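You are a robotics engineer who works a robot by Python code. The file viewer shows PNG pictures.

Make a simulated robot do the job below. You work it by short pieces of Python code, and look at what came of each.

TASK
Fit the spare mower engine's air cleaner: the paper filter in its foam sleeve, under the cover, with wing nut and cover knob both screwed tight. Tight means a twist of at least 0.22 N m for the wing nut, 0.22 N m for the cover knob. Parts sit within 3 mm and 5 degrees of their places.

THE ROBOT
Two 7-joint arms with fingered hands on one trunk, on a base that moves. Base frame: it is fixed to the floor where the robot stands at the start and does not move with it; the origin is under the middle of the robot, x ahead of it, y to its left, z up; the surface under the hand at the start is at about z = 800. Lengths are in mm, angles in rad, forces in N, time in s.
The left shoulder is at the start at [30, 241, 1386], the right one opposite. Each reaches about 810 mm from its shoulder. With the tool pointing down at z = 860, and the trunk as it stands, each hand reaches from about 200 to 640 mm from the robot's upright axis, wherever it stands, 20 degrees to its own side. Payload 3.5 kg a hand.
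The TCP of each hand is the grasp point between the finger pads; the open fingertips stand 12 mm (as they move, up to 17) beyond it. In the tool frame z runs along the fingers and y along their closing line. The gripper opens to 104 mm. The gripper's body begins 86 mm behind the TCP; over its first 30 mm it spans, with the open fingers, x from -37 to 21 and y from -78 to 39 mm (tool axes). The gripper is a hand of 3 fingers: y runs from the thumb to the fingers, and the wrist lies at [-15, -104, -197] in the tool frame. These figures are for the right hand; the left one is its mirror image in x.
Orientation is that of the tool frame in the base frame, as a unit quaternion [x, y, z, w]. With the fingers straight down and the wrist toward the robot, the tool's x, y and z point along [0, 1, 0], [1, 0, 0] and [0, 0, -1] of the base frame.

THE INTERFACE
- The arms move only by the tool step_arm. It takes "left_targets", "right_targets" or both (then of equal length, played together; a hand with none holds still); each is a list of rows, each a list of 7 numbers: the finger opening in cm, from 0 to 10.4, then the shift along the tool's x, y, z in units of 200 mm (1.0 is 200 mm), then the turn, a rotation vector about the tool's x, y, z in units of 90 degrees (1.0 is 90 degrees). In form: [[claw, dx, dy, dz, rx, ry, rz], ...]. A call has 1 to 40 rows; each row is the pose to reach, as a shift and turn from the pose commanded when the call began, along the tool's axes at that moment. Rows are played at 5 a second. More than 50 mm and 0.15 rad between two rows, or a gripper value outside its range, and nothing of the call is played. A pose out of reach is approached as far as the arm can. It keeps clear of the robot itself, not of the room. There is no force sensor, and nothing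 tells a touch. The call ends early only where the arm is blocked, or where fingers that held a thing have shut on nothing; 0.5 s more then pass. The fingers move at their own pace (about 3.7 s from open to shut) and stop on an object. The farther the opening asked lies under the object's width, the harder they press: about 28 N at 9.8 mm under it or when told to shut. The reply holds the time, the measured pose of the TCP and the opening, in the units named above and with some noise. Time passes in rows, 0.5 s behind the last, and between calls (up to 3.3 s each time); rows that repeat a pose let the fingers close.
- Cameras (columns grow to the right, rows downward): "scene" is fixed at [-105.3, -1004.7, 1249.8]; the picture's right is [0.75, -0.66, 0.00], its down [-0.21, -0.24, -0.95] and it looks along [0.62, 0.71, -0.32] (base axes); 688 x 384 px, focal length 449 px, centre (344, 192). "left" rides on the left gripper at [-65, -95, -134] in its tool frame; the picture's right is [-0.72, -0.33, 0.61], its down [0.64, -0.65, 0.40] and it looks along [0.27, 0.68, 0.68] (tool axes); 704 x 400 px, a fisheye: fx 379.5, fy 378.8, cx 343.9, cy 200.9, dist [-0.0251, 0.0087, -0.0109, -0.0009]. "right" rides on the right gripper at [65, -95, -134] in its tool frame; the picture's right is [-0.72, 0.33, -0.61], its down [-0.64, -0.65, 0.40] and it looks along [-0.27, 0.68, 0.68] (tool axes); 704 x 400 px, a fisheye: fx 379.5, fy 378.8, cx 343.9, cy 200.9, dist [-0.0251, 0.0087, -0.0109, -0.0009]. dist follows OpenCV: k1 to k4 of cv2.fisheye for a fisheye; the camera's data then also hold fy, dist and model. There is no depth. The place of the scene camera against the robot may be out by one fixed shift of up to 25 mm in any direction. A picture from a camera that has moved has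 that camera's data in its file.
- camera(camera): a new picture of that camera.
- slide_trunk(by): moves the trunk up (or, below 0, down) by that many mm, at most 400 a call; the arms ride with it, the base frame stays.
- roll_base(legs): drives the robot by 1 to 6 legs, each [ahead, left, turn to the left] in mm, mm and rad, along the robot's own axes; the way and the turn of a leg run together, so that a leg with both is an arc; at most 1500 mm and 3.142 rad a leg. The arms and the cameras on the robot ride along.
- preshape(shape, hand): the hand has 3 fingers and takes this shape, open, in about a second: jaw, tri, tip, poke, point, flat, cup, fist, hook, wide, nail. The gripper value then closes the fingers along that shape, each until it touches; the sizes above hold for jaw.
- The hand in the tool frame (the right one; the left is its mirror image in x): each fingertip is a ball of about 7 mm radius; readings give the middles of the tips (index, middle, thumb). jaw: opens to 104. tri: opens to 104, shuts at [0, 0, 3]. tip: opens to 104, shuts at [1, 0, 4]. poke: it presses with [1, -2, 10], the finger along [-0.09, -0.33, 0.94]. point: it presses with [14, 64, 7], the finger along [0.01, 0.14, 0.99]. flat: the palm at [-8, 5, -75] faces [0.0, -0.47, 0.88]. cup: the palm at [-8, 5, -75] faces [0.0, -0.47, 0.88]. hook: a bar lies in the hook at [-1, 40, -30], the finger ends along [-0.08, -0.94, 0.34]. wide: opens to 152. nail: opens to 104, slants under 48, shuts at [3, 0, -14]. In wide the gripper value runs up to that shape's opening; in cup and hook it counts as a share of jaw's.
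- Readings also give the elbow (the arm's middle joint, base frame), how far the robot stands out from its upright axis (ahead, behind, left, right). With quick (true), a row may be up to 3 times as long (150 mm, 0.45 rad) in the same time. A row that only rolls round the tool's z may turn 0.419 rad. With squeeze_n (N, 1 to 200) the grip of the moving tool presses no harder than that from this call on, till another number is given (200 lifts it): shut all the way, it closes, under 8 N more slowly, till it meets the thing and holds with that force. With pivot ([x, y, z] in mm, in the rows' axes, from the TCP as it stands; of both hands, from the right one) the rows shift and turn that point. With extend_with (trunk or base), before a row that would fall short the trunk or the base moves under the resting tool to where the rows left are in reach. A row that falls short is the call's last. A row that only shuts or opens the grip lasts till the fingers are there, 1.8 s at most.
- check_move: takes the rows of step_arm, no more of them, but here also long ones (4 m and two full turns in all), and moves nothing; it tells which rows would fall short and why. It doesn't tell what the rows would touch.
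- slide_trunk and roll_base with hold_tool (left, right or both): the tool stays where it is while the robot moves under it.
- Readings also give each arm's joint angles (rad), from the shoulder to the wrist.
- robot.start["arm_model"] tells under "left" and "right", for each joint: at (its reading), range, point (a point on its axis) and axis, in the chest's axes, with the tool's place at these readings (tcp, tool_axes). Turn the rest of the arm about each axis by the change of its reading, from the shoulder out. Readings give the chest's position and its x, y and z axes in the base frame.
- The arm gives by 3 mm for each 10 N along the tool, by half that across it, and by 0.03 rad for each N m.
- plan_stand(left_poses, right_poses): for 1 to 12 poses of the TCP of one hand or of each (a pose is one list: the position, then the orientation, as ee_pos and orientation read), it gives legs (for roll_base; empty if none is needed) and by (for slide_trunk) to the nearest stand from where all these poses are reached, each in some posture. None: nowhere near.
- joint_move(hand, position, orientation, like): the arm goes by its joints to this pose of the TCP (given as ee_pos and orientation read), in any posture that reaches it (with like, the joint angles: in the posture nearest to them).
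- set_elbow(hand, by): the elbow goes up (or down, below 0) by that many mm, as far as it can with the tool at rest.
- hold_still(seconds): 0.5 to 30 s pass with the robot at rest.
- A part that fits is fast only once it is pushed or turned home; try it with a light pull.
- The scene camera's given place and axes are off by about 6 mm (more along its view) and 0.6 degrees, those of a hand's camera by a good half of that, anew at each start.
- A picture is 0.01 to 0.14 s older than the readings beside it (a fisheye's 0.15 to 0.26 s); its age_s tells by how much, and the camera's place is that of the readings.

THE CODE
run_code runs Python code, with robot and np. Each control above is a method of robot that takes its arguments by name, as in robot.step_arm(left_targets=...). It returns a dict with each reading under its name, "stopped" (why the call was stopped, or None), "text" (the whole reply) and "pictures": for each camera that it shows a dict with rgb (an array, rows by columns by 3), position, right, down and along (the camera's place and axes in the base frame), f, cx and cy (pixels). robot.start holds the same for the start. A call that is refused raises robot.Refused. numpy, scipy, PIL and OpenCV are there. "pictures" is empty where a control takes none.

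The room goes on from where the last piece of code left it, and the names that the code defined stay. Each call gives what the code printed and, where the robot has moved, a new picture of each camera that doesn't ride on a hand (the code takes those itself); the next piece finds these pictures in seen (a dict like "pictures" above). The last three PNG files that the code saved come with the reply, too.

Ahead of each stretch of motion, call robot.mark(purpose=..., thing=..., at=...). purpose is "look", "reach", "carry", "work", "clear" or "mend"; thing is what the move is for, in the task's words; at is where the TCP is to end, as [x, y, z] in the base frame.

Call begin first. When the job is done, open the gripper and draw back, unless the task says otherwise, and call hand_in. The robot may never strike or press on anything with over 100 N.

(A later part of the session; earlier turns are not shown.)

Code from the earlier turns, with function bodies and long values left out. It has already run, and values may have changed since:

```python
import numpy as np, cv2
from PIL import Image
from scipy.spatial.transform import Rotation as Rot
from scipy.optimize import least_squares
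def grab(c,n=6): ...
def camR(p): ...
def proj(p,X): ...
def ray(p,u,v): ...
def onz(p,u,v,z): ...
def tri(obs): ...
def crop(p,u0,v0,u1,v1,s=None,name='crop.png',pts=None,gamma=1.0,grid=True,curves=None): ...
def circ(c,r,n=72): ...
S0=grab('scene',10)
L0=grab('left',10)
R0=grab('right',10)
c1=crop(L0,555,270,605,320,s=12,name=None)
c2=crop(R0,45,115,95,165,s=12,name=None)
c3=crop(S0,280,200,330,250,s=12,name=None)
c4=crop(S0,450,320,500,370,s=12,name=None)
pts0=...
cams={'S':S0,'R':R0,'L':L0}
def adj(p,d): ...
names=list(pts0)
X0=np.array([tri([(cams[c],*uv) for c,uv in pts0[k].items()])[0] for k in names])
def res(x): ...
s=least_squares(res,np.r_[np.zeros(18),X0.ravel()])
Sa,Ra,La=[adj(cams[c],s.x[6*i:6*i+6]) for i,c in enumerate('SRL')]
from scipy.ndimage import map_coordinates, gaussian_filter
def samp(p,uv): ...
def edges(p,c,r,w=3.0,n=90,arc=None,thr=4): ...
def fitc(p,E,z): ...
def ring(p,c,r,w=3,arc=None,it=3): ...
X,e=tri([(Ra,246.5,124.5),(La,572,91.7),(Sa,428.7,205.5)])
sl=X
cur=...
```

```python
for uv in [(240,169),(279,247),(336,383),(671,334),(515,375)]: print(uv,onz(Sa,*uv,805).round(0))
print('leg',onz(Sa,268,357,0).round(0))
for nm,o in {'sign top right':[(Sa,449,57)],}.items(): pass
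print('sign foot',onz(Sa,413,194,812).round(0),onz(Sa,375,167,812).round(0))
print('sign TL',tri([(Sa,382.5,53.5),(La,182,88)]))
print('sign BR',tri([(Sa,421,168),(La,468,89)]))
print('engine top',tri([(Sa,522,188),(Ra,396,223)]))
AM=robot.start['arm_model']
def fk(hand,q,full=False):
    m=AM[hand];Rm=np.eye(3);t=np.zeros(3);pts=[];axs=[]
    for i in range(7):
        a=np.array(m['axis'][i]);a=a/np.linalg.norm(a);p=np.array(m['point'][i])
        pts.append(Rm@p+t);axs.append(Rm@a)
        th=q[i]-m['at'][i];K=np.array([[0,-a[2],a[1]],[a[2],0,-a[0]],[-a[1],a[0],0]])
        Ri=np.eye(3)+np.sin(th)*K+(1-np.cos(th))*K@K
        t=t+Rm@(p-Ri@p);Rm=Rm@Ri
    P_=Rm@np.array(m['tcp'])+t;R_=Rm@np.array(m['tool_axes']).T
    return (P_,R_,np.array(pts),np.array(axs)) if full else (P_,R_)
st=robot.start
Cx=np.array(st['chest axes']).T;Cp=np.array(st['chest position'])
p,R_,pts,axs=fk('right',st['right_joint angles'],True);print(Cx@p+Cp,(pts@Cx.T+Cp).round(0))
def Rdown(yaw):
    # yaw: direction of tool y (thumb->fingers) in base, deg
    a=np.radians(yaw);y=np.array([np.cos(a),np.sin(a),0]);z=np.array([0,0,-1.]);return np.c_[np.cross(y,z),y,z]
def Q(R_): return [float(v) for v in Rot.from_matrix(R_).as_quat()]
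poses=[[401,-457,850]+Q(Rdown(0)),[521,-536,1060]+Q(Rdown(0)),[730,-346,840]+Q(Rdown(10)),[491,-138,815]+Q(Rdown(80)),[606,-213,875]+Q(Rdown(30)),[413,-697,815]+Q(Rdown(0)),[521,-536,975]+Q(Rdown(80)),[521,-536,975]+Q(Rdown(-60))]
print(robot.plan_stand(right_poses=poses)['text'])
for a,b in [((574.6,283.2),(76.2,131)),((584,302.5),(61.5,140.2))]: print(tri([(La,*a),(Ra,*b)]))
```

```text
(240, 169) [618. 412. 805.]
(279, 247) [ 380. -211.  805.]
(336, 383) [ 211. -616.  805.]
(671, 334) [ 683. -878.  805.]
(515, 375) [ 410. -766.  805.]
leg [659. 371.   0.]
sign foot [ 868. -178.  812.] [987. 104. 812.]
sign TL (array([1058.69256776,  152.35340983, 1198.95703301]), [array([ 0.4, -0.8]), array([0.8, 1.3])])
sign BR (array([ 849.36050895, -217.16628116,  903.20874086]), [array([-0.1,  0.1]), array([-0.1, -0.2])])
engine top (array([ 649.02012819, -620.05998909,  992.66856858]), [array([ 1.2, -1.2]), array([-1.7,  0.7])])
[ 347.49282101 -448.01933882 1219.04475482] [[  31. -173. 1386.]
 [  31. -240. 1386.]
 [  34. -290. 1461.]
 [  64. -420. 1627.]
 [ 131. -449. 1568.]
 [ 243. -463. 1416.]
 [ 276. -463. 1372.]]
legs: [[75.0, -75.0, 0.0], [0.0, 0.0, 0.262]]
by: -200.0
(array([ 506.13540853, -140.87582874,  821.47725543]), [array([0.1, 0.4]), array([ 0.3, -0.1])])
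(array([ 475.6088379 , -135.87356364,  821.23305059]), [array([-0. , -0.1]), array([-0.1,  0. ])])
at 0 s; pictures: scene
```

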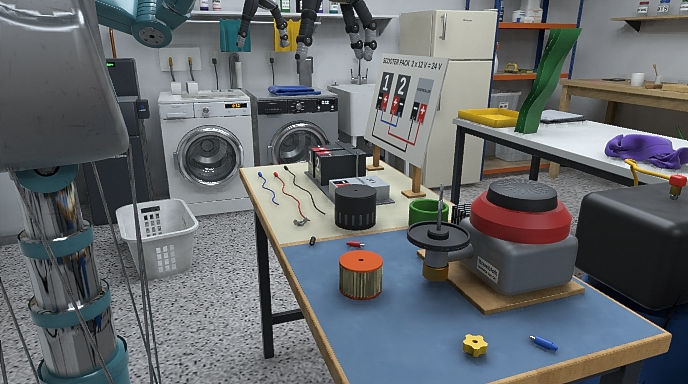

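```python
import time
RNG=np.array(AM['right']['range'])
def ik(hand,q,Pt,Rt,it=25,center=0.15):
    q=np.array(q,float);mid=RNG.mean(1);hw=(RNG[:,1]-RNG[:,0])/2
    for k in range(it):
        p,R_,pts,axs=fk(hand,q,True)
        e=np.r_[(Pt-p)/200,Rot.from_matrix(Rt@R_.T).as_rotvec()]
        J=np.vstack([(np.cross(axs,p-pts)/200).T,axs.T])
        Ji=J.T@np.linalg.inv(J@J.T+1e-3*np.eye(6))
        g=-((q-mid)/hw)**5*center*(k<it-4)
        dq=Ji@e+(np.eye(7)-Ji@J)@g
        q=np.clip(q+dq*min(1,0.3/max(1e-9,np.abs(dq).max())),RNG[:,0]+.02,RNG[:,1]-.02)
    return q,np.linalg.norm(e[:3])*200+np.linalg.norm(e[3:])*100
def chest(x,y,h,dz):
    Rz=Rot.from_euler('z',h,degrees=True).as_matrix();return Rz@Cx,Rz@Cp+[x,y,dz]
def simpath(stand,q,a,b,n=6):
    C,c=chest(*stand);w=0
    for s in np.linspace(0,1,n+1)[1:]:
        v=np.array(a)*(1-s)+np.array(b)*s
        q,e=ik('right',q,C.T@(v[:3]-c),C.T@Rdown(v[3]),it=9);w=max(w,e)
    return q,w
q0=st['right_joint angles']
def evalstand(stand,verbose=False):
    C,c=chest(*stand);p=C@np.array(AM['right']['tcp'])+c
    hub=[521,-536,1060,45]
    q,e=simpath(stand,q0,[*p,stand[2]],hub);out={'hub':round(e)}
    for nm,t in {'filter':[401,-457,850,45],'sleeve':[730,-346,840,30],'wing':[491,-138,815,81],'wing2':[491,-138,815,-9],'cover':[606,-213,875,40],'knob':[413,-697,815,10]}.items():
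        q1,e=simpath(stand,q,hub,t);out[nm]=(round(e),round(float(np.min(np.r_[q1-RNG[:,0],RNG[:,1]-q1])),2))
        if verbose: print(nm,q1.round(2),(C@fk('right',q1,True)[2][3]+c).round(0))
    q2,e=simpath(stand,q,hub,[521,-536,980,45],2);rg=[]
    for sg in (-1,1):
        q1=q2;y=45
        while abs(y)<220:
            q1,e=ik('right',q1,C.T@(np.array([521,-536,980])-c),C.T@Rdown(y+10*sg),it=9)
            if e>1.5:break
            y+=10*sg
            if verbose and (y-45)%30==0: print(y,q1.round(2),(C@fk('right',q1,True)[2][3]+c).round(0))
        rg.append(y)
    out['yaw']=rg;out['left']=(C@np.array(AM['left']['tcp'])+c).round(0)
    return out
t0=time.time()
for sd in [(75,-75,15,-200),(75,-75,15,-120),(100,-130,0,-150),(60,-150,20,-150),(40,-170,30,-150),(60,-200,25,-120),(80,-150,25,-120),(100,-100,20,-120)]:
    print(sd,evalstand(sd))
print(evalstand((70,-150,25,-130),True),time.time()-t0)
```

```text
(75, -75, 15, -200) {'hub': 10, 'filter': (0, 0.37), 'sleeve': (81, 0.02), 'wing': (57, 0.02), 'wing2': (157, 0.02), 'cover': (0, 0.1), 'knob': (0, 0.69), 'yaw': [-165, 225], 'left': array([ 541.,    9., 1031.])}
(75, -75, 15, -120) {'hub': 0, 'filter': (0, 0.54), 'sleeve': (227, 0.02), 'wing': (221, 0.02), 'wing2': (1, 0.47), 'cover': (105, 0.02), 'knob': (0, 0.78), 'yaw': [-105, 225], 'left': array([ 541.,    9., 1111.])}
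(100, -130, 0, -150) {'hub': 2, 'filter': (0, 0.31), 'sleeve': (260, 0.02), 'wing': (264, 0.02), 'wing2': (378, 0.02), 'cover': (178, 0.02), 'knob': (0, 0.92), 'yaw': [-135, 125], 'left': array([ 572., -169., 1081.])}
(60, -150, 20, -150) {'hub': 1, 'filter': (0, 0.28), 'sleeve': (163, 0.02), 'wing': (176, 0.02), 'wing2': (264, 0.02), 'cover': (55, 0.02), 'knob': (0, 0.28), 'yaw': [-85, 225], 'left': array([ 517.,  -26., 1081.])}
(40, -170, 30, -150) {'hub': 1, 'filter': (0, 0.26), 'sleeve': (122, 0.02), 'wing': (163, 0.02), 'wing2': (0, 0.24), 'cover': (20, 0.02), 'knob': (0, 0.12), 'yaw': [-125, 225], 'left': array([ 468.,   32., 1081.])}
(60, -200, 25, -120) {'hub': 0, 'filter': (0, 0.21), 'sleeve': (208, 0.02), 'wing': (231, 0.02), 'wing2': (0, 0.34), 'cover': (108, 0.02), 'knob': (0, 0.03), 'yaw': [-95, 225], 'left': array([ 504.,  -36., 1111.])}
(80, -150, 25, -120) {'hub': 0, 'filter': (0, 0.13), 'sleeve': (179, 0.02), 'wing': (207, 0.02), 'wing2': (0, 0.28), 'cover': (86, 0.02), 'knob': (33, 0.02), 'yaw': [-125, 225], 'left': array([ 524.,   14., 1111.])}
(100, -100, 20, -120) {'hub': 0, 'filter': (0, 0.28), 'sleeve': (181, 0.02), 'wing': (206, 0.02), 'wing2': (0, 0.32), 'cover': (82, 0.02), 'knob': (0, 0.13), 'yaw': [-135, 165], 'left': array([ 557.,   24., 1111.])}
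filter [ 1.3   2.02 -2.33  2.21  0.14 -0.09  0.84] [ 215. -656. 1271.]
sleeve [-1.13  2.2   0.44  1.36  0.41 -0.02  1.65] [ 464. -493. 1306.]
wing [-1.13  2.47  0.52  1.97 -0.22 -0.29  1.76] [ 487. -415. 1331.]
wing2 [ 0.4   0.49 -1.03  1.94 -0.08 -1.73  1.58] [ 355. -415. 1003.]
cover [-1.13  2.33  0.44  1.9   0.23 -0.44  1.86] [ 478. -457. 1318.]
knob [ 1.37  2.04 -2.53  1.51  0.74  0.35  0.72] [ 205. -657. 1260.]
15 [ 0.52  2.19 -1.36  2.15  0.49 -0.09  1.34] [ 250. -620. 1393.]
-15 [ 0.78  2.12 -1.42  2.32  0.59 -0.68  1.62] [ 235. -638. 1357.]
-45 [ 0.85  1.96 -1.35  2.35  0.73 -1.22  1.99] [ 266. -642. 1321.]
-75 [ 0.86  1.77 -1.23  2.25  0.95 -1.64  2.36] [ 311. -635. 1285.]
-105 [ 0.86  1.61 -1.12  2.05  1.2  -1.89  2.72] [ 343. -621. 1256.]
75 [ 0.19  2.06 -1.08  1.69 -0.04  0.82  1.1 ] [ 312. -609. 1374.]
105 [ 0.08  1.92 -0.82  1.5  -0.36  1.18  0.96] [ 336. -611. 1340.]
135 [-0.1   1.77 -0.42  1.4  -0.74  1.51  0.79] [ 354. -611. 1300.]
165 [-0.52  1.82  0.    1.44 -0.93  1.63  0.47] [ 380. -592. 1305.]
195 [-0.59  2.01 -0.07  1.59 -1.03  1.53  0.12] [ 403. -562. 1343.]
225 [-0.53  2.1  -0.14  1.81 -1.28  1.42 -0.11] [ 403. -550. 1367.]
{'hub': 0, 'filter': (0, 0.24), 'sleeve': (167, 0.02), 'wing': (195, 0.02), 'wing2': (0, 0.28), 'cover': (70, 0.02), 'knob': (0, 0.03), 'yaw': [-125, 225], 'left': array([ 514.,   14., 1101.])} 1.9163482189178467
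at 0 s; pictures: none, as the robot has not moved
```

```python
from scipy.optimize import lsq_linear
def ik(hand,q,Pt,Rt,it=25,center=0.1):
    q=np.array(q,float);mid=RNG.mean(1);hw=(RNG[:,1]-RNG[:,0])/2
    q=np.clip(q,RNG[:,0]+.021,RNG[:,1]-.021)
    for k in range(it+1):
        p,R_,pts,axs=fk(hand,q,True)
        e=np.r_[(Pt-p)/200,Rot.from_matrix(Rt@R_.T).as_rotvec()]
        if k==it:break
        J=np.vstack([(np.cross(axs,p-pts)/200).T,axs.T])
        g=-((q-mid)/hw)**7*center*(k<it-4)
        lam=0.03
        dq=lsq_linear(np.vstack([J,lam*np.eye(7)]),np.r_[e,lam*g],bounds=(np.maximum(RNG[:,0]+.02-q,-.25),np.minimum(RNG[:,1]-.02-q,.25)),method='bvls').x
        q=q+dq
    return q,np.linalg.norm(e[:3])*200+np.linalg.norm(e[3:])*100
for sd in [(0,0,0,-150),(75,-75,15,-200),(75,-75,15,-120),(100,-60,10,-150),(120,-40,5,-150),(130,0,0,-150),(110,-30,10,-150),(60,-150,20,-150),(100,-100,20,-120)]:
    print(sd,evalstand(sd))
print(evalstand((100,-50,12,-150),True))
```

```text
(0, 0, 0, -150) {'hub': 0, 'filter': (0, 0.04), 'sleeve': (184, 0.02), 'wing': (126, 0.02), 'wing2': (136, 0.02), 'cover': (94, 0.02), 'knob': (81, 0.02), 'yaw': [45, 45], 'left': array([ 472.,  -39., 1081.])}
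(75, -75, 15, -200) {'hub': 0, 'filter': (0, 0.37), 'sleeve': (22, 0.02), 'wing': (15, 0.02), 'wing2': (68, 0.02), 'cover': (0, 0.1), 'knob': (0, 0.68), 'yaw': [-185, 225], 'left': array([ 541.,    9., 1031.])}
(75, -75, 15, -120) {'hub': 0, 'filter': (0, 0.54), 'sleeve': (89, 0.02), 'wing': (104, 0.02), 'wing2': (0, 0.43), 'cover': (22, 0.02), 'knob': (0, 0.83), 'yaw': [-145, 225], 'left': array([ 541.,    9., 1111.])}
(100, -60, 10, -150) {'hub': 0, 'filter': (0, 0.48), 'sleeve': (65, 0.02), 'wing': (68, 0.02), 'wing2': (114, 0.02), 'cover': (3, 0.02), 'knob': (0, 0.89), 'yaw': [-185, 225], 'left': array([ 572.,  -17., 1081.])}
(120, -40, 5, -150) {'hub': 0, 'filter': (0, 0.53), 'sleeve': (73, 0.02), 'wing': (74, 0.02), 'wing2': (119, 0.02), 'cover': (11, 0.02), 'knob': (0, 0.95), 'yaw': [-185, 225], 'left': array([ 594.,  -38., 1081.])}
(130, 0, 0, -150) {'hub': 0, 'filter': (0, 0.67), 'sleeve': (89, 0.02), 'wing': (73, 0.02), 'wing2': (110, 0.02), 'cover': (15, 0.02), 'knob': (0, 0.73), 'yaw': [-175, 95], 'left': array([ 602.,  -39., 1081.])}
(110, -30, 10, -150) {'hub': 0, 'filter': (0, 0.56), 'sleeve': (68, 0.02), 'wing': (53, 0.02), 'wing2': (0, 0.36), 'cover': (0, 0.02), 'knob': (0, 0.95), 'yaw': [-195, 225], 'left': array([ 582.,   13., 1081.])}
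(60, -150, 20, -150) {'hub': 0, 'filter': (0, 0.28), 'sleeve': (57, 0.02), 'wing': (78, 0.02), 'wing2': (130, 0.02), 'cover': (11, 0.02), 'knob': (0, 0.33), 'yaw': [-125, 225], 'left': array([ 517.,  -26., 1081.])}
(100, -100, 20, -120) {'hub': 0, 'filter': (0, 0.3), 'sleeve': (64, 0.02), 'wing': (82, 0.02), 'wing2': (0, 0.32), 'cover': (8, 0.02), 'knob': (0, 0.14), 'yaw': [-135, 225], 'left': array([ 557.,   24., 1111.])}
filter [ 0.55  1.89 -1.6   2.01  0.28  0.22  0.79] [ 209. -574. 1293.]
sleeve [-1.13  2.36  0.23  1.46  1.45  0.03  0.61] [ 430. -438. 1297.]
wing [-1.13  2.55  0.25  2.07 -1.14 -0.2   2.62] [ 453. -387. 1312.]
wing2 [ 0.17  0.48 -0.8   2.12 -0.17 -1.63  1.21] [ 263. -384.  964.]
cover [-1.13  2.44  0.32  1.87 -0.03 -0.24  2.05] [ 441. -415. 1305.]
knob [ 0.41  1.66 -1.76  1.13  0.77  0.67  0.94] [ 238. -575. 1233.]
15 [ 0.08  2.17 -0.96  1.87  0.37  0.23  1.5 ] [ 244. -533. 1387.]
-15 [ 0.14  2.18 -0.92  2.07  0.6  -0.28  1.69] [ 235. -533. 1390.]
-45 [ 0.14  2.08 -0.75  2.15  0.84 -0.82  1.92] [ 244. -544. 1367.]
-75 [ 0.04  1.87 -0.44  2.08  1.03 -1.36  2.16] [ 266. -558. 1313.]
-105 [-0.52  1.84  0.16  1.88  1.27 -1.64  2.5 ] [ 307. -547. 1293.]
-135 [-0.73  2.04  0.22  1.61  1.7  -1.6   2.8 ] [ 351. -514. 1319.]
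-165 [-0.84  2.2   0.09  1.33  2.18 -1.56  2.96] [ 384. -482. 1330.]
75 [-0.25  1.95 -0.53  1.33 -0.16  1.12  1.13] [ 289. -547. 1324.]
105 [-0.7   1.93 -0.02  1.1  -0.37  1.47  0.84] [ 328. -536. 1296.]
135 [-0.94  2.08  0.1   1.01 -0.45  1.63  0.41] [ 371. -505. 1298.]
165 [-0.94  2.19  0.07  1.1  -0.63  1.63  0.05] [ 390. -483. 1313.]
195 [-0.84  2.25  0.03  1.33 -0.91  1.52 -0.21] [ 389. -474. 1336.]
225 [-0.69  2.24 -0.01  1.61 -1.25  1.39 -0.39] [ 371. -480. 1356.]
{'hub': 0, 'filter': (0, 0.5), 'sleeve': (66, 0.02), 'wing': (56, 0.02), 'wing2': (115, 0.37), 'cover': (0, 0.02), 'knob': (0, 0.81), 'yaw': [-185, 225], 'left': array([ 570.,   10., 1081.])}
at 0 s; pictures: none, as the robot has not moved
```

```python
def evalstand(stand,qs=[0.8,0.9,-1.4,1.7,0.3,-0.5,1.2],verbose=False):
    C,c=chest(*stand)
    hub=[521,-536,1060,45]
    q,e=ik('right',qs,C.T@(np.array(hub[:3])-c),C.T@Rdown(45));out={'hub':round(e)}
    if verbose: print('hub',q.round(2),(C@fk('right',q,True)[2][3]+c).round(0))
    for nm,t in {'filter':[401,-457,850,45],'sleeve':[730,-346,840,30],'wing':[491,-138,815,81],'wing2':[491,-138,815,-9],'cover':[606,-213,875,40],'knob':[413,-697,815,10]}.items():
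        q1,e=simpath(stand,q,hub,t);out[nm]=(round(e),round(float(np.min(np.r_[q1-RNG[:,0],RNG[:,1]-q1])),2),round(q1[3],2))
        if verbose: print(nm,q1.round(2),(C@fk('right',q1,True)[2][3]+c).round(0))
    q2,e=simpath(stand,q,hub,[521,-536,980,45],2);rg=[]
    for sg in (-1,1):
        q1=q2;y=45
        while abs(y)<200:
            q1,e=ik('right',q1,C.T@(np.array([521,-536,980])-c),C.T@Rdown(y+10*sg),it=9)
            if e>1.5:break
            y+=10*sg
            if verbose and (y-45)%30==0: print(y,q1.round(2),(C@fk('right',q1,True)[2][3]+c).round(0))
        rg.append(y)
    out['yaw']=rg;out['left']=(C@np.array(AM['left']['tcp'])+c).round(0)
    return str(out).replace('np.float64','')
for sd in [(75,-75,15,-200),(75,-75,15,-150),(100,-60,10,-150),(110,-30,10,-150),(60,-150,20,-150),(100,-100,20,-120),(80,-80,22,-170),(60,-100,28,-170),(90,-60,18,-170)]:
    print(sd,evalstand(sd))
print(evalstand((80,-80,22,-170),verbose=True))
```

```text
(75, -75, 15, -200) {'hub': 0, 'filter': (0, 0.36, (2.15)), 'sleeve': (0, 0.93, (1.17)), 'wing': (0, 0.55, (1.96)), 'wing2': (0, 0.28, (2.17)), 'cover': (0, 0.62, (1.89)), 'knob': (0, 0.36, (1.36)), 'yaw': [-145, 175], 'left': array([ 541.,    9., 1031.])}
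(75, -75, 15, -150) {'hub': 0, 'filter': (0, 0.37, (2.05)), 'sleeve': (0, 0.89, (1.04)), 'wing': (0, 0.67, (1.85)), 'wing2': (0, 0.4, (2.04)), 'cover': (0, 0.7, (1.81)), 'knob': (0, 0.12, (1.23)), 'yaw': [-145, 175], 'left': array([ 541.,    9., 1081.])}
(100, -60, 10, -150) {'hub': 0, 'filter': (0, 0.43, (2.03)), 'sleeve': (0, 0.95, (1.07)), 'wing': (0, 0.64, (1.87)), 'wing2': (0, 0.38, (2.07)), 'cover': (0, 0.68, (1.84)), 'knob': (0, 0.03, (1.19)), 'yaw': [-145, 175], 'left': array([ 572.,  -17., 1081.])}
(110, -30, 10, -150) {'hub': 0, 'filter': (0, 0.39, (1.96)), 'sleeve': (0, 1.01, (1.08)), 'wing': (0, 0.59, (1.92)), 'wing2': (0, 0.36, (2.15)), 'cover': (0, 0.64, (1.87)), 'knob': (0, 0.03, (1.01)), 'yaw': [-155, 165], 'left': array([ 582.,   13., 1081.])}
(60, -150, 20, -150) {'hub': 0, 'filter': (0, 0.28, (2.23)), 'sleeve': (0, 0.96, (1.15)), 'wing': (0, 0.72, (1.79)), 'wing2': (0, 0.32, (1.9)), 'cover': (0, 0.71, (1.8)), 'knob': (0, 0.19, (1.57)), 'yaw': [-125, 195], 'left': array([ 517.,  -26., 1081.])}
(100, -100, 20, -120) {'hub': 0, 'filter': (0, 0.12, (2.1)), 'sleeve': (0, 0.68, (1.27)), 'wing': (0, 0.61, (1.91)), 'wing2': (0, 0.37, (2.03)), 'cover': (0, 0.59, (1.93)), 'knob': (0, 0.17, (1.3)), 'yaw': [-135, 195], 'left': array([ 557.,   24., 1111.])}
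(80, -80, 22, -170) {'hub': 0, 'filter': (0, 0.18, (2.13)), 'sleeve': (0, 0.67, (1.3)), 'wing': (0, 0.5, (2.02)), 'wing2': (4, 0.32, (2.19)), 'cover': (0, 0.53, (1.98)), 'knob': (0, 0.16, (1.3)), 'yaw': [-185, 165], 'left': array([ 532.,   60., 1061.])}
(60, -100, 28, -170) {'hub': 0, 'filter': (0, 0.1, (2.15)), 'sleeve': (0, 0.64, (1.31)), 'wing': (0, 0.49, (2.02)), 'wing2': (6, 0.33, (2.18)), 'cover': (0, 0.53, (1.99)), 'knob': (0, 0.05, (1.33)), 'yaw': [-135, 185], 'left': array([ 495.,   87., 1061.])}
(90, -60, 18, -170) {'hub': 0, 'filter': (0, 0.27, (2.08)), 'sleeve': (0, 0.74, (1.24)), 'wing': (0, 0.51, (2.01)), 'wing2': (0, 0.31, (2.21)), 'cover': (0, 0.55, (1.96)), 'knob': (0, 0.27, (1.21)), 'yaw': [-185, 175], 'left': array([ 551.,   48., 1061.])}
hub [ 1.74  2.1  -1.49  1.72  1.99 -1.31 -0.79] [ 185. -593. 1201.]
filter [ 1.67  2.38 -2.23  2.13  1.75 -0.61 -0.94] [  95. -574. 1183.]
sleeve [ 1.37  1.2  -1.89  1.3   1.73 -0.39 -0.12] [ 419. -495. 1177.]
wing [ 1.3   1.11 -1.96  2.02  1.08 -0.41  0.05] [ 433. -475. 1159.]
wing2 [ 1.19  0.76 -1.92  2.19  0.39 -1.64  2.2 ] [ 467. -385. 1111.]
cover [ 1.36  1.29 -1.8   1.98  0.87 -0.64  0.73] [ 403. -512. 1183.]
knob [ 2.03  2.41 -2.16  1.3   1.93 -0.82 -1.09] [ 113. -563. 1114.]
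15 [ 1.5   2.21 -1.67  1.98  1.66 -0.74 -0.17] [ 149. -589. 1229.]
-15 [ 1.64  2.23 -1.73  2.18  1.05 -0.97  0.75] [ 146. -589. 1205.]
-45 [ 1.66  2.09 -1.75  2.25  0.82 -1.36  1.43] [ 185. -593. 1203.]
-75 [ 1.6   1.89 -1.72  2.18  0.9  -1.72  1.98] [ 246. -590. 1211.]
-105 [ 1.52  1.72 -1.63  1.99  1.12 -1.95  2.44] [ 298. -577. 1215.]
-135 [ 0.24  1.65 -0.41  1.73  1.44 -1.99  2.86] [ 333. -562. 1233.]
-165 [-0.53  2.21 -0.34  1.48  2.31 -1.46  2.95] [ 397. -477. 1349.]
75 [ 1.82  1.94 -1.81  1.47  2.14 -1.43 -1.45] [ 233. -591. 1191.]
105 [ 1.77  1.75 -1.83  1.27  2.18 -1.7  -1.91] [ 289. -580. 1204.]
135 [ 1.67  1.6  -1.78  1.2   2.07 -1.91 -2.33] [ 330. -564. 1211.]
165 [ 2.37  1.5  -2.55  1.27  1.93 -1.99 -2.73] [ 351. -553. 1224.]
{'hub': 0, 'filter': (0, 0.18, (2.13)), 'sleeve': (0, 0.67, (1.3)), 'wing': (0, 0.5, (2.02)), 'wing2': (4, 0.32, (2.19)), 'cover': (0, 0.53, (1.98)), 'knob': (0, 0.16, (1.3)), 'yaw': [-185, 165], 'left': array([ 532.,   60., 1061.])}
at 0 s; pictures: none, as the robot has not moved
```

```python
robot.mark(purpose='reach',thing='paper filter',at=[401,-457,848])
r=robot.roll_base(legs=[[74,-82,0.297]]);print(r['text'])
rd1=r
R1=grab('right',10);L1=grab('left',10)
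r=robot.slide_trunk(by=-160);print(r['text'])
rd2=r
R2=grab('right',10);L2=grab('left',10)
def full(p,name,gamma=0.85,**k): return crop(p,0,0,p['rgb'].shape[1],p['rgb'].shape[0],s=2,name=name,gamma=gamma,**k)
key=[[401.2,-457.2,864.1],[520.8,-535.7,1004],[520.9,-535.6,916.6],[606.6,-213,890.6],[491,-138.5,813.1],list(sl),[587.8,-433.5,813.9]]
full(R1,'a.png',pts=proj(R1,key));full(R2,'b.png',pts=proj(R2,key));full(L2,'c.png',pts=proj(L2,key))
for p in (R1,R2): print(p['position'])
```

```text
time_s: 2.0
left_ee_pos: [545.3, 30.1, 1230.9]
left_orientation: [0.592, 0.806, 0.001, 0.0]
left_width: 103.8
left_shape: jaw
left_fingertips: [[-4.9, 58.0, 3.1], [11.0, 58.8, 4.2], [0.6, -58.9, 1.9]]
left_joint angles: [1.168, -0.047, -0.953, 1.677, 0.407, -1.984, 1.073]
left_elbow: [319.7, 214.5, 1277.4]
right_ee_pos: [548.2, -396.0, 1219.4]
right_orientation: [0.593, 0.805, 0.0, 0.0]
right_width: 103.7
right_shape: jaw
right_fingertips: [[6.1, 57.7, 2.6], [-10.8, 59.6, 3.9], [0.3, -58.8, 1.7]]
right_joint angles: [-0.014, 2.56, -0.665, 2.222, 0.84, 0.079, 1.452]
right_elbow: [269.7, -457.3, 1627.9]
trunk travel left (down, up): [-481.0, 273.0]
robot x, y, heading: [88.4, -72.5, 0.302]
stands out: [546.0, 240.0, 303.0, 512.0]
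chest position: [93.7, -68.3, 1386.1]
chest axes: [[0.9545, 0.2971, -0.0278], [-0.2972, 0.9548, -0.0004], [0.0264, 0.0086, 0.9996]]
time_s: 4.6
left_ee_pos: [546.3, 30.5, 1071.6]
left_orientation: [0.592, 0.806, 0.001, 0.0]
left_width: 103.8
left_shape: jaw
left_fingertips: [[-4.9, 58.0, 3.1], [11.0, 58.8, 4.2], [0.6, -58.9, 1.9]]
left_joint angles: [1.335, 0.014, -1.075, 1.789, 0.565, -2.011, 1.26]
left_elbow: [349.9, 240.9, 1134.7]
right_ee_pos: [548.6, -398.5, 1059.0]
right_orientation: [0.593, 0.805, 0.0, 0.001]
right_width: 103.7
right_shape: jaw
right_fingertips: [[6.1, 57.7, 2.6], [-10.8, 59.6, 3.9], [0.3, -58.8, 1.7]]
right_joint angles: [0.192, 2.562, -0.766, 2.3, 0.621, 0.066, 1.599]
right_elbow: [269.6, -456.3, 1466.1]
trunk travel left (down, up): [-321.0, 433.0]
robot x, y, heading: [88.5, -72.6, 0.302]
stands out: [547.0, 240.0, 304.0, 514.0]
chest position: [122.9, -60.7, 1227.6]
chest axes: [[0.9489, 0.2954, -0.1113], [-0.2973, 0.9548, 0.0001], [0.1063, 0.033, 0.9938]]
[ 438.1 -364.3 1354. ]
[ 439.1 -363.5 1193.8]
at 5 s; pictures: scene, a.png, b.png, c.png
```

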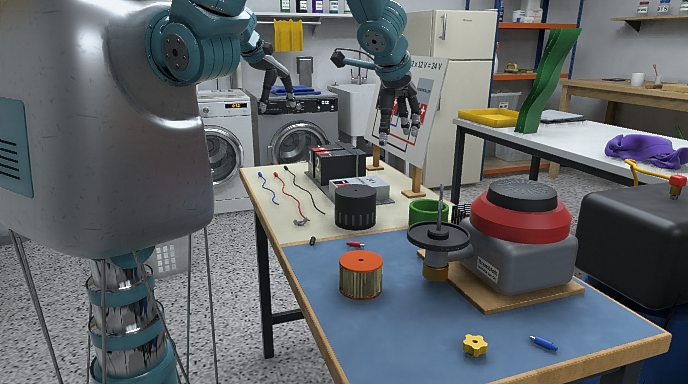

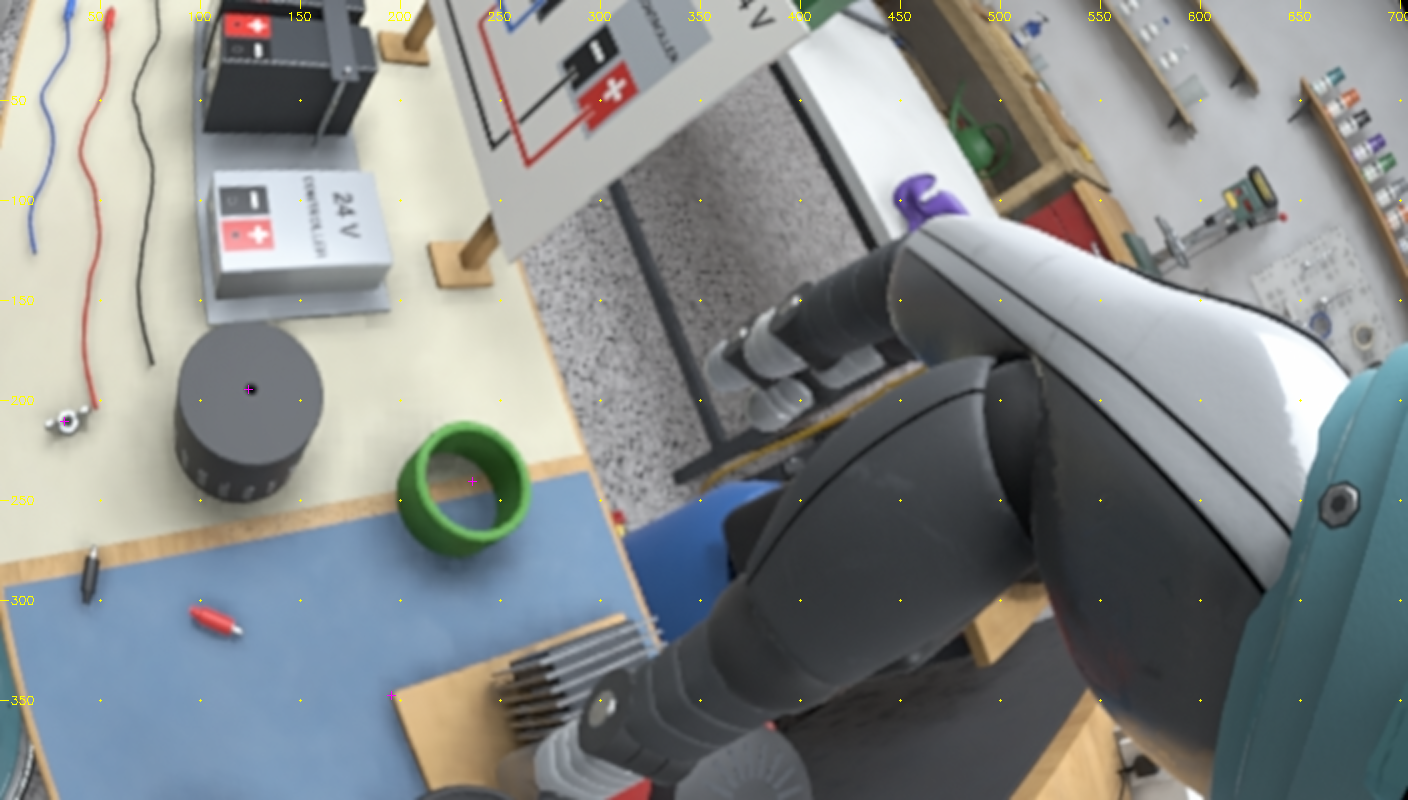

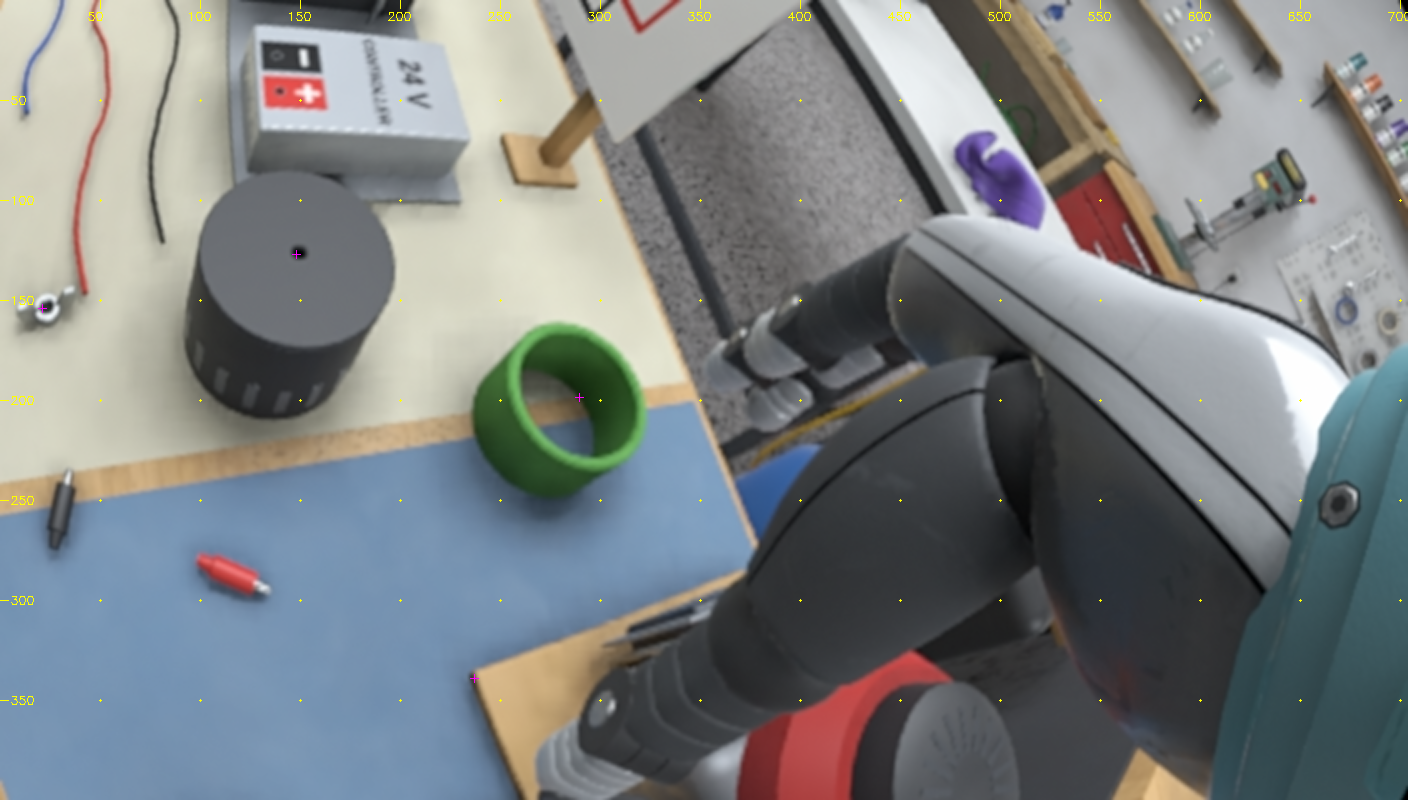

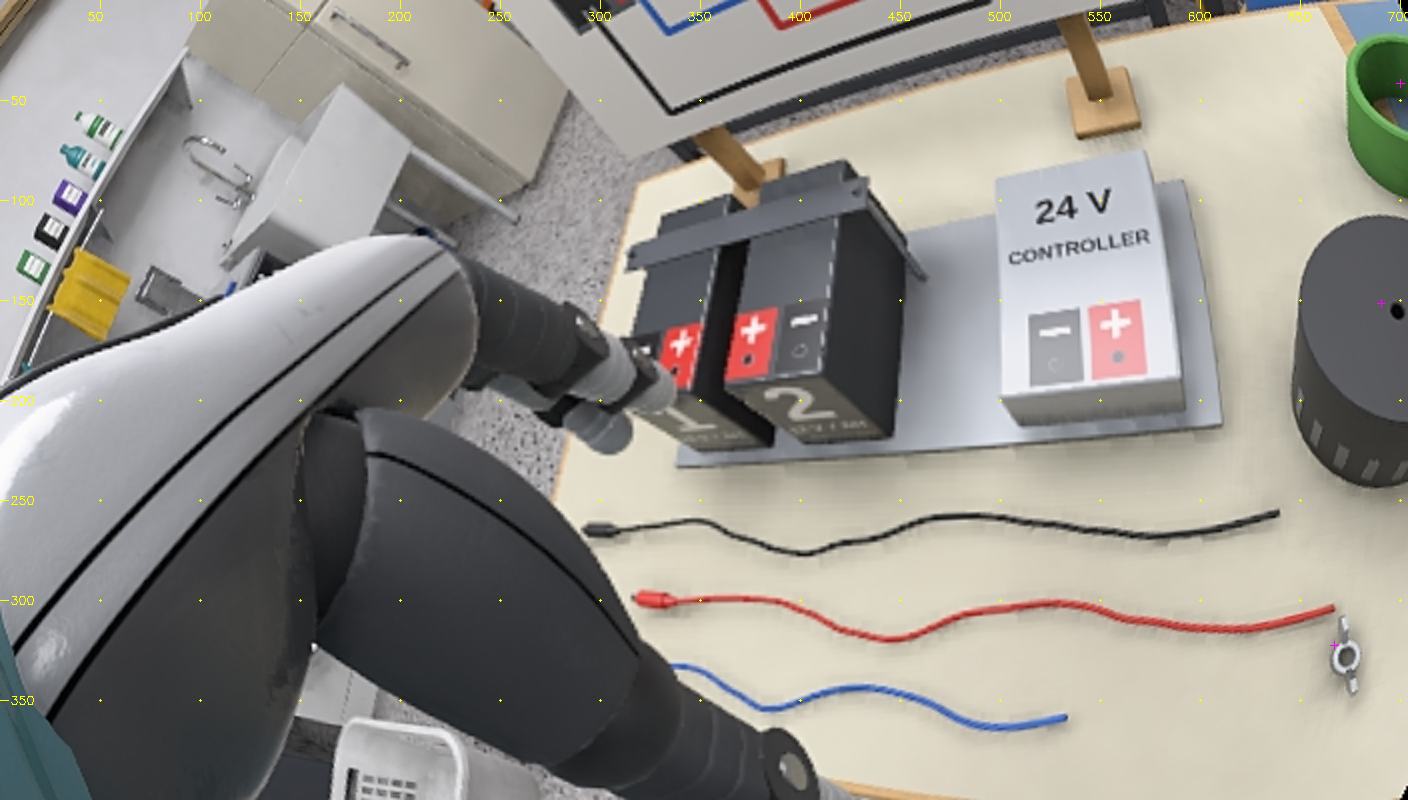

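```python
ps=[robot.camera(camera='right') for i in range(8)]
print(ps[0].keys())
for q in ps: p=q['pictures']['right'];print(p['position'],p['right'],p['along'],p['age_s'])
for rd,p in [(st,R0),(rd1,R1),(rd2,R2)]:
    Rm=Rot.from_quat(rd['right_orientation']).as_matrix()
    print(Rm.T@(p['position']-rd['right_ee_pos']),(camR(p)@Rm).round(4).ravel())
    C=np.array(rd['chest axes']).T;pp,RR=fk('right',rd['right_joint angles']);pp=C@pp+rd['chest position'];RR=C@RR
    print('   fk',pp.round(1),rd['right_ee_pos'],RR.T@(p['position']-pp),(camR(p)@RR).round(4).ravel())
for rd,p in [(st,L0),(rd1,L1),(rd2,L2)]:
    Rm=Rot.from_quat(rd['left_orientation']).as_matrix()
    print(Rm.T@(p['position']-rd['left_ee_pos']),(camR(p)@Rm).round(4).ravel())
```

```text
dict_keys(['stopped', 'text', 'taken', 'pictures'])
[ 439.1 -363.5 1193.8] [ 0.5256 -0.5901  0.6128] [ 0.7327 -0.0521 -0.6786] 0.237
[ 439.1 -363.5 1193.8] [ 0.5256 -0.5901  0.6128] [ 0.7327 -0.0521 -0.6786] 0.237
[ 439.1 -363.5 1193.8] [ 0.5256 -0.5901  0.6128] [ 0.7327 -0.0521 -0.6786] 0.237
[ 439.1 -363.5 1193.8] [ 0.5256 -0.5901  0.6128] [ 0.7327 -0.0521 -0.6786] 0.237
[ 439.1 -363.5 1193.8] [ 0.5256 -0.5901  0.6128] [ 0.7327 -0.0521 -0.6786] 0.237
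[ 439.1 -363.5 1193.8] [ 0.5256 -0.5901  0.6128] [ 0.7327 -0.0521 -0.6786] 0.237
[ 439.1 -363.5 1193.8] [ 0.5256 -0.5901  0.6128] [ 0.7327 -0.0521 -0.6786] 0.237
[ 439.1 -363.5 1193.8] [ 0.5256 -0.5901  0.6128] [ 0.7327 -0.0521 -0.6786] 0.237
[  62.48980033  -94.88980033 -134.07766648] [-0.7179  0.3241 -0.616  -0.6412 -0.6523  0.4041 -0.2709  0.6852  0.6761]
   fk [ 347.5 -448.  1219. ] [346.4, -448.2, 1219.9] [  62.34496522  -95.79474025 -135.04960894] [-0.718   0.3248 -0.6157 -0.6411 -0.653   0.4032 -0.2711  0.6842  0.677 ]
[  62.91644936  -95.75186891 -134.6       ] [-0.7187  0.3274 -0.6134 -0.6413 -0.653   0.4029 -0.2687  0.6829  0.6793]
   fk [ 548.3 -396.7 1219.1] [548.2, -396.0, 1219.4] [  63.86091324  -95.57478725 -134.87024968] [-0.7183  0.3269 -0.6141 -0.6411 -0.6538  0.4018 -0.2701  0.6824  0.6792]
[  65.6729282   -94.04043034 -135.01760612] [-0.7204  0.3277 -0.6113 -0.6406 -0.6522  0.4053 -0.2659  0.6835  0.6798]
   fk [ 549.3 -398.5 1061. ] [548.6, -398.5, 1059.0] [  65.94167086  -94.67403124 -132.99371838] [-0.7199  0.3283 -0.6116 -0.6411 -0.6521  0.4046 -0.266   0.6834  0.6799]
[ -64.8  -94.1 -134.1] [-0.7187 -0.3252  0.6146  0.6406 -0.6534  0.4034  0.2704  0.6836  0.6779]
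[ -63.6138535   -95.54487487 -135.12958421] [-0.7187 -0.3288  0.6126  0.6418 -0.6527  0.4026  0.2675  0.6825  0.6802]
[ -65.64145231  -95.76082866 -135.53233353] [-0.7185 -0.3273  0.6137  0.642  -0.6515  0.4041  0.2676  0.6843  0.6783]
at 5 s; pictures: none, as the robot has not moved
```

```python
from scipy.spatial.transform import Slerp
cmd={'p':np.array([548.5,-397.5,1059.6]),'R':Rdown(17.3),'w':10.4}
last=rd2
def asR(o): return Rdown(o) if np.isscalar(o) else np.array(o)
def rows_for(poses):
    rows=[]
    for p,R_,w in poses:
        d=cmd['R'].T@(np.array(p)-cmd['p'])/200;rv=Rot.from_matrix(cmd['R'].T@R_).as_rotvec()/(np.pi/2)
        rows.append([float(w),*map(float,d),*map(float,rv)])
    return rows
def path(wps,v=36,wr=0.12,blend=30,v_end=6,acc=9):
    # wps: list of (pos, yaw or R, claw); smooth corners, eased speed
    Ps=[cmd['p']]+[np.array(w[0],float) for w in wps];Rs=[cmd['R']]+[asR(w[1]) for w in wps];Ws=[cmd['w']]+[w[2] for w in wps]
    L=[max(np.linalg.norm(Ps[i+1]-Ps[i]),Rot.from_matrix(Rs[i].T@Rs[i+1]).magnitude()*v/wr,1e-3) for i in range(len(wps))]
    S=np.r_[0,np.cumsum(L)];sl_=Slerp(S,Rot.from_matrix(np.array(Rs)))
    lin=lambda s:np.array([np.interp(s,S,[p[k] for p in Ps]) for k in range(3)])
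    def pos(s):
        for i in range(1,len(wps)):
            b=min(blend,L[i-1]/2,L[i]/2)
            if abs(s-S[i])<b:
                t=(s-S[i]+b)/(2*b);return (1-t)**2*lin(S[i]-b)+2*t*(1-t)*Ps[i]+t*t*lin(S[i]+b)
        return lin(s)
    ss=np.linspace(0,S[-1],400);vv=np.minimum(v,np.sqrt(min(v,v_end)**2+2*acc*np.minimum(ss,S[-1]-ss)))
    T=np.r_[0,np.cumsum(np.diff(ss)/(0.5*(vv[1:]+vv[:-1])))];n=max(1,int(np.ceil(T[-1]-1e-6)))
    out=[]
    for t in np.linspace(0,T[-1],n+1)[1:]:
        s=min(np.interp(t,T,ss),S[-1]);i=min(np.searchsorted(S,s-1e-9),len(wps))
        out.append((pos(s),sl_(s).as_matrix(),Ws[max(i,1)]))
    return out
def yawof(R_): return np.degrees(np.arctan2(R_[1,1],R_[0,1]))
LOG=[]
def report(r):
    Rm=Rot.from_quat(r['right_orientation']).as_matrix()
    C=np.array(r['chest axes']).T;pp,RR=fk('right',r['right_joint angles']);pp=C@pp+r['chest position'];RR=C@RR
    print('t',r['time_s'],'stopped',r['stopped'],'cmd',cmd['p'].round(1),round(yawof(cmd['R']),1),'pos-cmd',(np.array(r['right_ee_pos'])-cmd['p']).round(1),'fk-cmd',(pp-cmd['p']).round(1))
    print('  rot err mrad',(1000*Rot.from_matrix(Rm@cmd['R'].T).as_rotvec()).round(1),'fk',(1000*Rot.from_matrix(RR@cmd['R'].T).as_rotvec()).round(1),'width',r['right_width'],r['right_fingertips'])
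    print('  q',r['right_joint angles'],'elbow',r['right_elbow'],'chest',r['chest position'])
def play(poses,**k):
    global last
    r=robot.step_arm(right_targets=rows_for(poses),**k)
    cmd['p'],cmd['R'],cmd['w']=np.array(poses[-1][0],float),poses[-1][1],poses[-1][2]
    last=r;LOG.append((dict(cmd),{k:v for k,v in r.items() if k!='pictures'}));report(r)
    extra=[l for l in r['text'].split('\n') if not l.startswith(('time_s','left_','right_','trunk','robot x','stands','chest'))]
    if extra: print('  NOTE',extra)
    return r
def check(poses): print(robot.check_move(right_targets=rows_for(poses))['text'])
check([([401,-457,905],Rdown(30),10.4),([401,-457,845],Rdown(30),10.4),([420,-470,1060],Rdown(30),10.4),([521,-536,1060],Rdown(30),10.4),([521,-536,945],Rdown(30),10.4),([521,-536,1040],Rdown(30),10.4),([730,-346,950],Rdown(30),10.4),([730,-346,840],Rdown(30),10.4)])
pp=path([([420,-450,960],28,10.4),([401,-457,905],30,10.4)]);print(len(pp),np.array([p[0] for p in pp]).round(0))
```

```text
right hand would fall short: row 7 (row 7: joint 7 at its end (1 is at the shoulder); short by 106.0 mm and 0.0 rad; another posture of the arm reaches the last pose; with extend_with the robot looks for a place from which the rows are in reach)
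right fingertips at the last pose, as now bent (base frame): [[778.0, -312.0, 837.0], [787.0, -326.0, 836.0], [679.0, -375.0, 838.0]]
10 [[ 542. -400. 1054.]
 [ 529. -406. 1044.]
 [ 511. -413. 1030.]
 [ 487. -423. 1012.]
 [ 462. -433.  993.]
 [ 438. -443.  973.]
 [ 419. -450.  951.]
 [ 409. -454.  929.]
 [ 404. -456.  914.]
 [ 401. -457.  905.]]
at 5 s; pictures: scene
```

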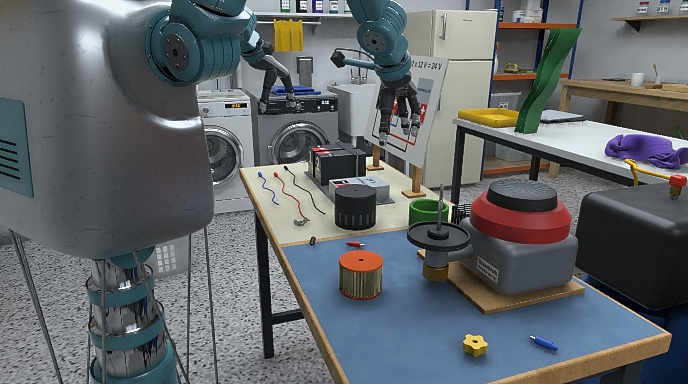

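```python
def chestnow(r=None):
    r=r or last;return np.array(r['chest axes']).T,np.array(r['chest position'])
C,c=chestnow();qn=np.array(last['right_joint angles'])
rng_=np.random.default_rng(0)
def postures(P_,R_,n=60):
    C,c=chestnow();sol=[]
    for i in range(n):
        qs=np.array([rng_.uniform(-1,2),rng_.uniform(0.3,2.4),rng_.uniform(-2,.5),1.8,rng_.uniform(-1,2),rng_.uniform(-1.8,-.2),rng_.uniform(-1.5,2)])
        q,e=ik('right',qs,C.T@(np.array(P_)-c),C.T@R_,center=0)
        if e<.5 and q[5]<0: sol.append((C@fk('right',q,True)[2][3]+c,q))
    sol.sort(key=lambda s:s[0][2]);return sol
def jline(qa,qb,n=10):
    C,c=chestnow();out=[]
    for s in np.linspace(0,1,n+1):
        p,R_=fk('right',qa*(1-s)+qb*s);R_=C@R_;out.append([*(C@p+c),yawof(R_),np.degrees(np.arccos(min(1,-R_[2,2])))])
    return np.array(out)
sol=postures([401,-457,940],Rdown(30))
for el,q in sol[::3]:
    J=jline(qn,q);print(el.round(0),q.round(2),'mid',J[5].round(0))
```

```text
[ 154. -395.  950.] [-0.23  0.2   1.34  2.36  1.2  -1.99 -0.73] mid [ 642. -273. 1095.   39.   26.]
[  74. -456. 1018.] [-0.65  0.33  1.23  2.36  1.37 -1.55 -0.6 ] mid [ 595. -237. 1018.   40.   15.]
[  39. -509. 1121.] [-1.08  0.48  1.18  2.36  1.51 -1.1  -0.54] mid [ 544. -213.  966.   42.   15.]
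[  54. -542. 1227.] [ 1.63  2.52 -1.93  2.36  1.64 -0.68 -0.54] mid [ 476. -559. 1059.    6.   17.]
[  77. -550. 1277.] [ 1.4   2.45 -1.89  2.36  1.75 -0.47 -0.59] mid [ 480. -534. 1043.   10.   13.]
[  96. -552. 1304.] [ 1.25  2.42 -1.85  2.36  1.86 -0.35 -0.66] mid [ 482. -520. 1035.   12.   11.]
[ 102. -552. 1313.] [ 1.2   2.41 -1.84  2.36  1.91 -0.31 -0.7 ] mid [ 482. -515. 1032.   13.   11.]
[ 218. -533. 1399.] [ 0.49  2.33 -1.59  2.36 -1.95 -0.29 -2.98] mid [ 549. -497. 1042. -137.   71.]
at 5 s; pictures: none, as the robot has not moved
```

```python
r=play(path([([415,-450,965],28,10.4),([401,-457,900],30,10.4)]))
rd3=r;R3=grab('right',6);S3=grab('scene',6)
full(R3,'a.png',pts=proj(R3,key))
```

```text
t 6.9 stopped None cmd [ 401. -457.  900.] 30.0 pos-cmd [ 1.1  0.9 -0.2] fk-cmd [ 1.3 -0.7  1.1]
  rot err mrad [ 0.7 -2.7 -0. ] fk [-0.6 -0.9 -0.9] width 103.7 [[6.1, 57.7, 2.6], [-10.8, 59.6, 3.9], [0.3, -58.8, 1.7]]
  q [0.946, 2.236, -1.864, 2.3, 0.183, 0.051, 1.028] elbow [167.5, -565.5, 1327.1] chest [122.9, -60.5, 1227.5]
  NOTE ["right joints allow a turn about the tool's z of: [0.524, -4.014]"]
at 7 s; pictures: scene, a.png
```

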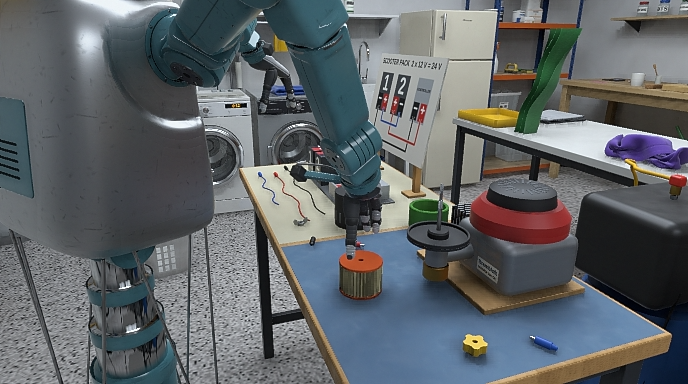

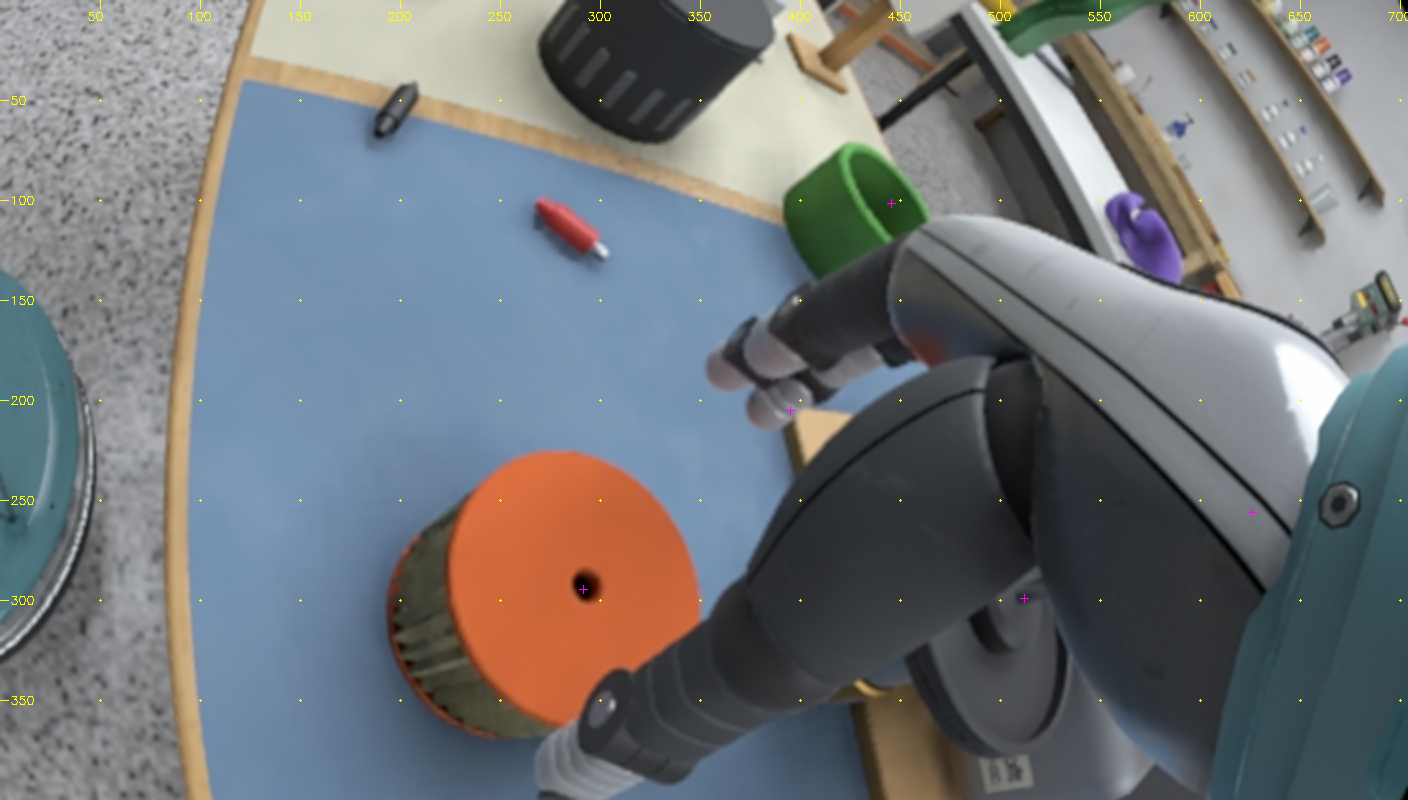

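```python
# nominal mount
Mn=np.array([[-0.7187,0.3275,-0.6134],[-0.6413,-0.6525,0.4036],[-0.2681,0.6834,0.6790]]);U,_,Vt=np.linalg.svd(Mn);Mn=U@Vt
tn=np.array([65,-95,-134.3])
def toolcam(p,d=np.zeros(6)):
    q=dict(p);q['position']=tn.copy();q['right'],q['down'],q['along']=Mn;return adj(q,d)
def ball(p,c,r,n=40):
    c=np.array(c,float);d=c-p['position'];d/=np.linalg.norm(d);a=np.cross(d,[0,0,1.]);a/=np.linalg.norm(a);b=np.cross(d,a);t=np.linspace(0,2*np.pi,n)
    return proj(p,c+r*(np.cos(t)[:,None]*a+np.sin(t)[:,None]*b))
T=toolcam(R3)
cv_=[ball(T,c,7) for c in rd3['right_fingertips']]
c1=crop(R3,340,160,410,230,s=9,name=None,curves=cv_);c2=crop(R3,250,330,320,400,s=9,name=None,curves=cv_)
Image.fromarray(np.hstack([c1,c2])).save('a.png')
W={k:X for k,X in zip(names,s.x[18:].reshape(-1,3))} if hasattr(s,'x') else None
print(W)
def tiles(items,name,h=12,s_=10,ncol=5,gamma=.85):
    ts=[]
    for lab,p,X in items:
        u,v=proj(p,X)[0];H,Wd=p['rgb'].shape[:2]
        if not(0<u<Wd and 0<v<H):continue
        u0=int(np.clip(u-h,0,Wd-2*h));v0=int(np.clip(v-h,0,H-2*h))
        c=crop(p,u0,v0,u0+2*h,v0+2*h,s=s_,name=None,pts=[(u,v)],gamma=gamma)
        cv2.putText(c,'%s %.1f %.1f'%(lab,u,v),(3,c.shape[0]-6),0,.45,(255,255,255),1);ts.append(c)
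    while len(ts)%ncol: ts.append(0*ts[0])
    Image.fromarray(np.vstack([np.hstack(ts[i:i+ncol]) for i in range(0,len(ts),ncol)])).save(name)
tiles([(n+' '+k,p,W[k]) for n,p in [('R1',R1),('R2',R2),('R3',R3),('L1',L1),('L2',L2)] for k in ['cover','wing','bw','rw','board','bluec','redtip','bluef']],'b.png',ncol=6,s_=9)
```

```text
{'cover': array([ 606.59039365, -213.04140843,  890.63391122]), 'wing': array([ 490.98949975, -138.45482971,  813.13737583]), 'bw': array([ 573.96584341, -130.38730711,  810.31648754]), 'rw': array([ 516.31618003, -140.66004061,  810.75981557]), 'board': array([ 587.81749188, -433.45693404,  813.85436944]), 'filter': array([ 401.20954849, -457.21861173,  864.07727681]), 'stud': array([ 520.75531677, -535.67261982, 1004.01511524]), 'studb': array([ 520.91843588, -535.57694408,  916.64640553]), 'bluec': array([ 384.80896295, -213.30546269,  804.45154732]), 'redtip': array([ 525.30632455, -335.13951248,  810.55197923]), 'bluef': array([ 862.55025164, -396.63788944,  806.83802666])}
at 7 s; pictures: a.png, b.png
```

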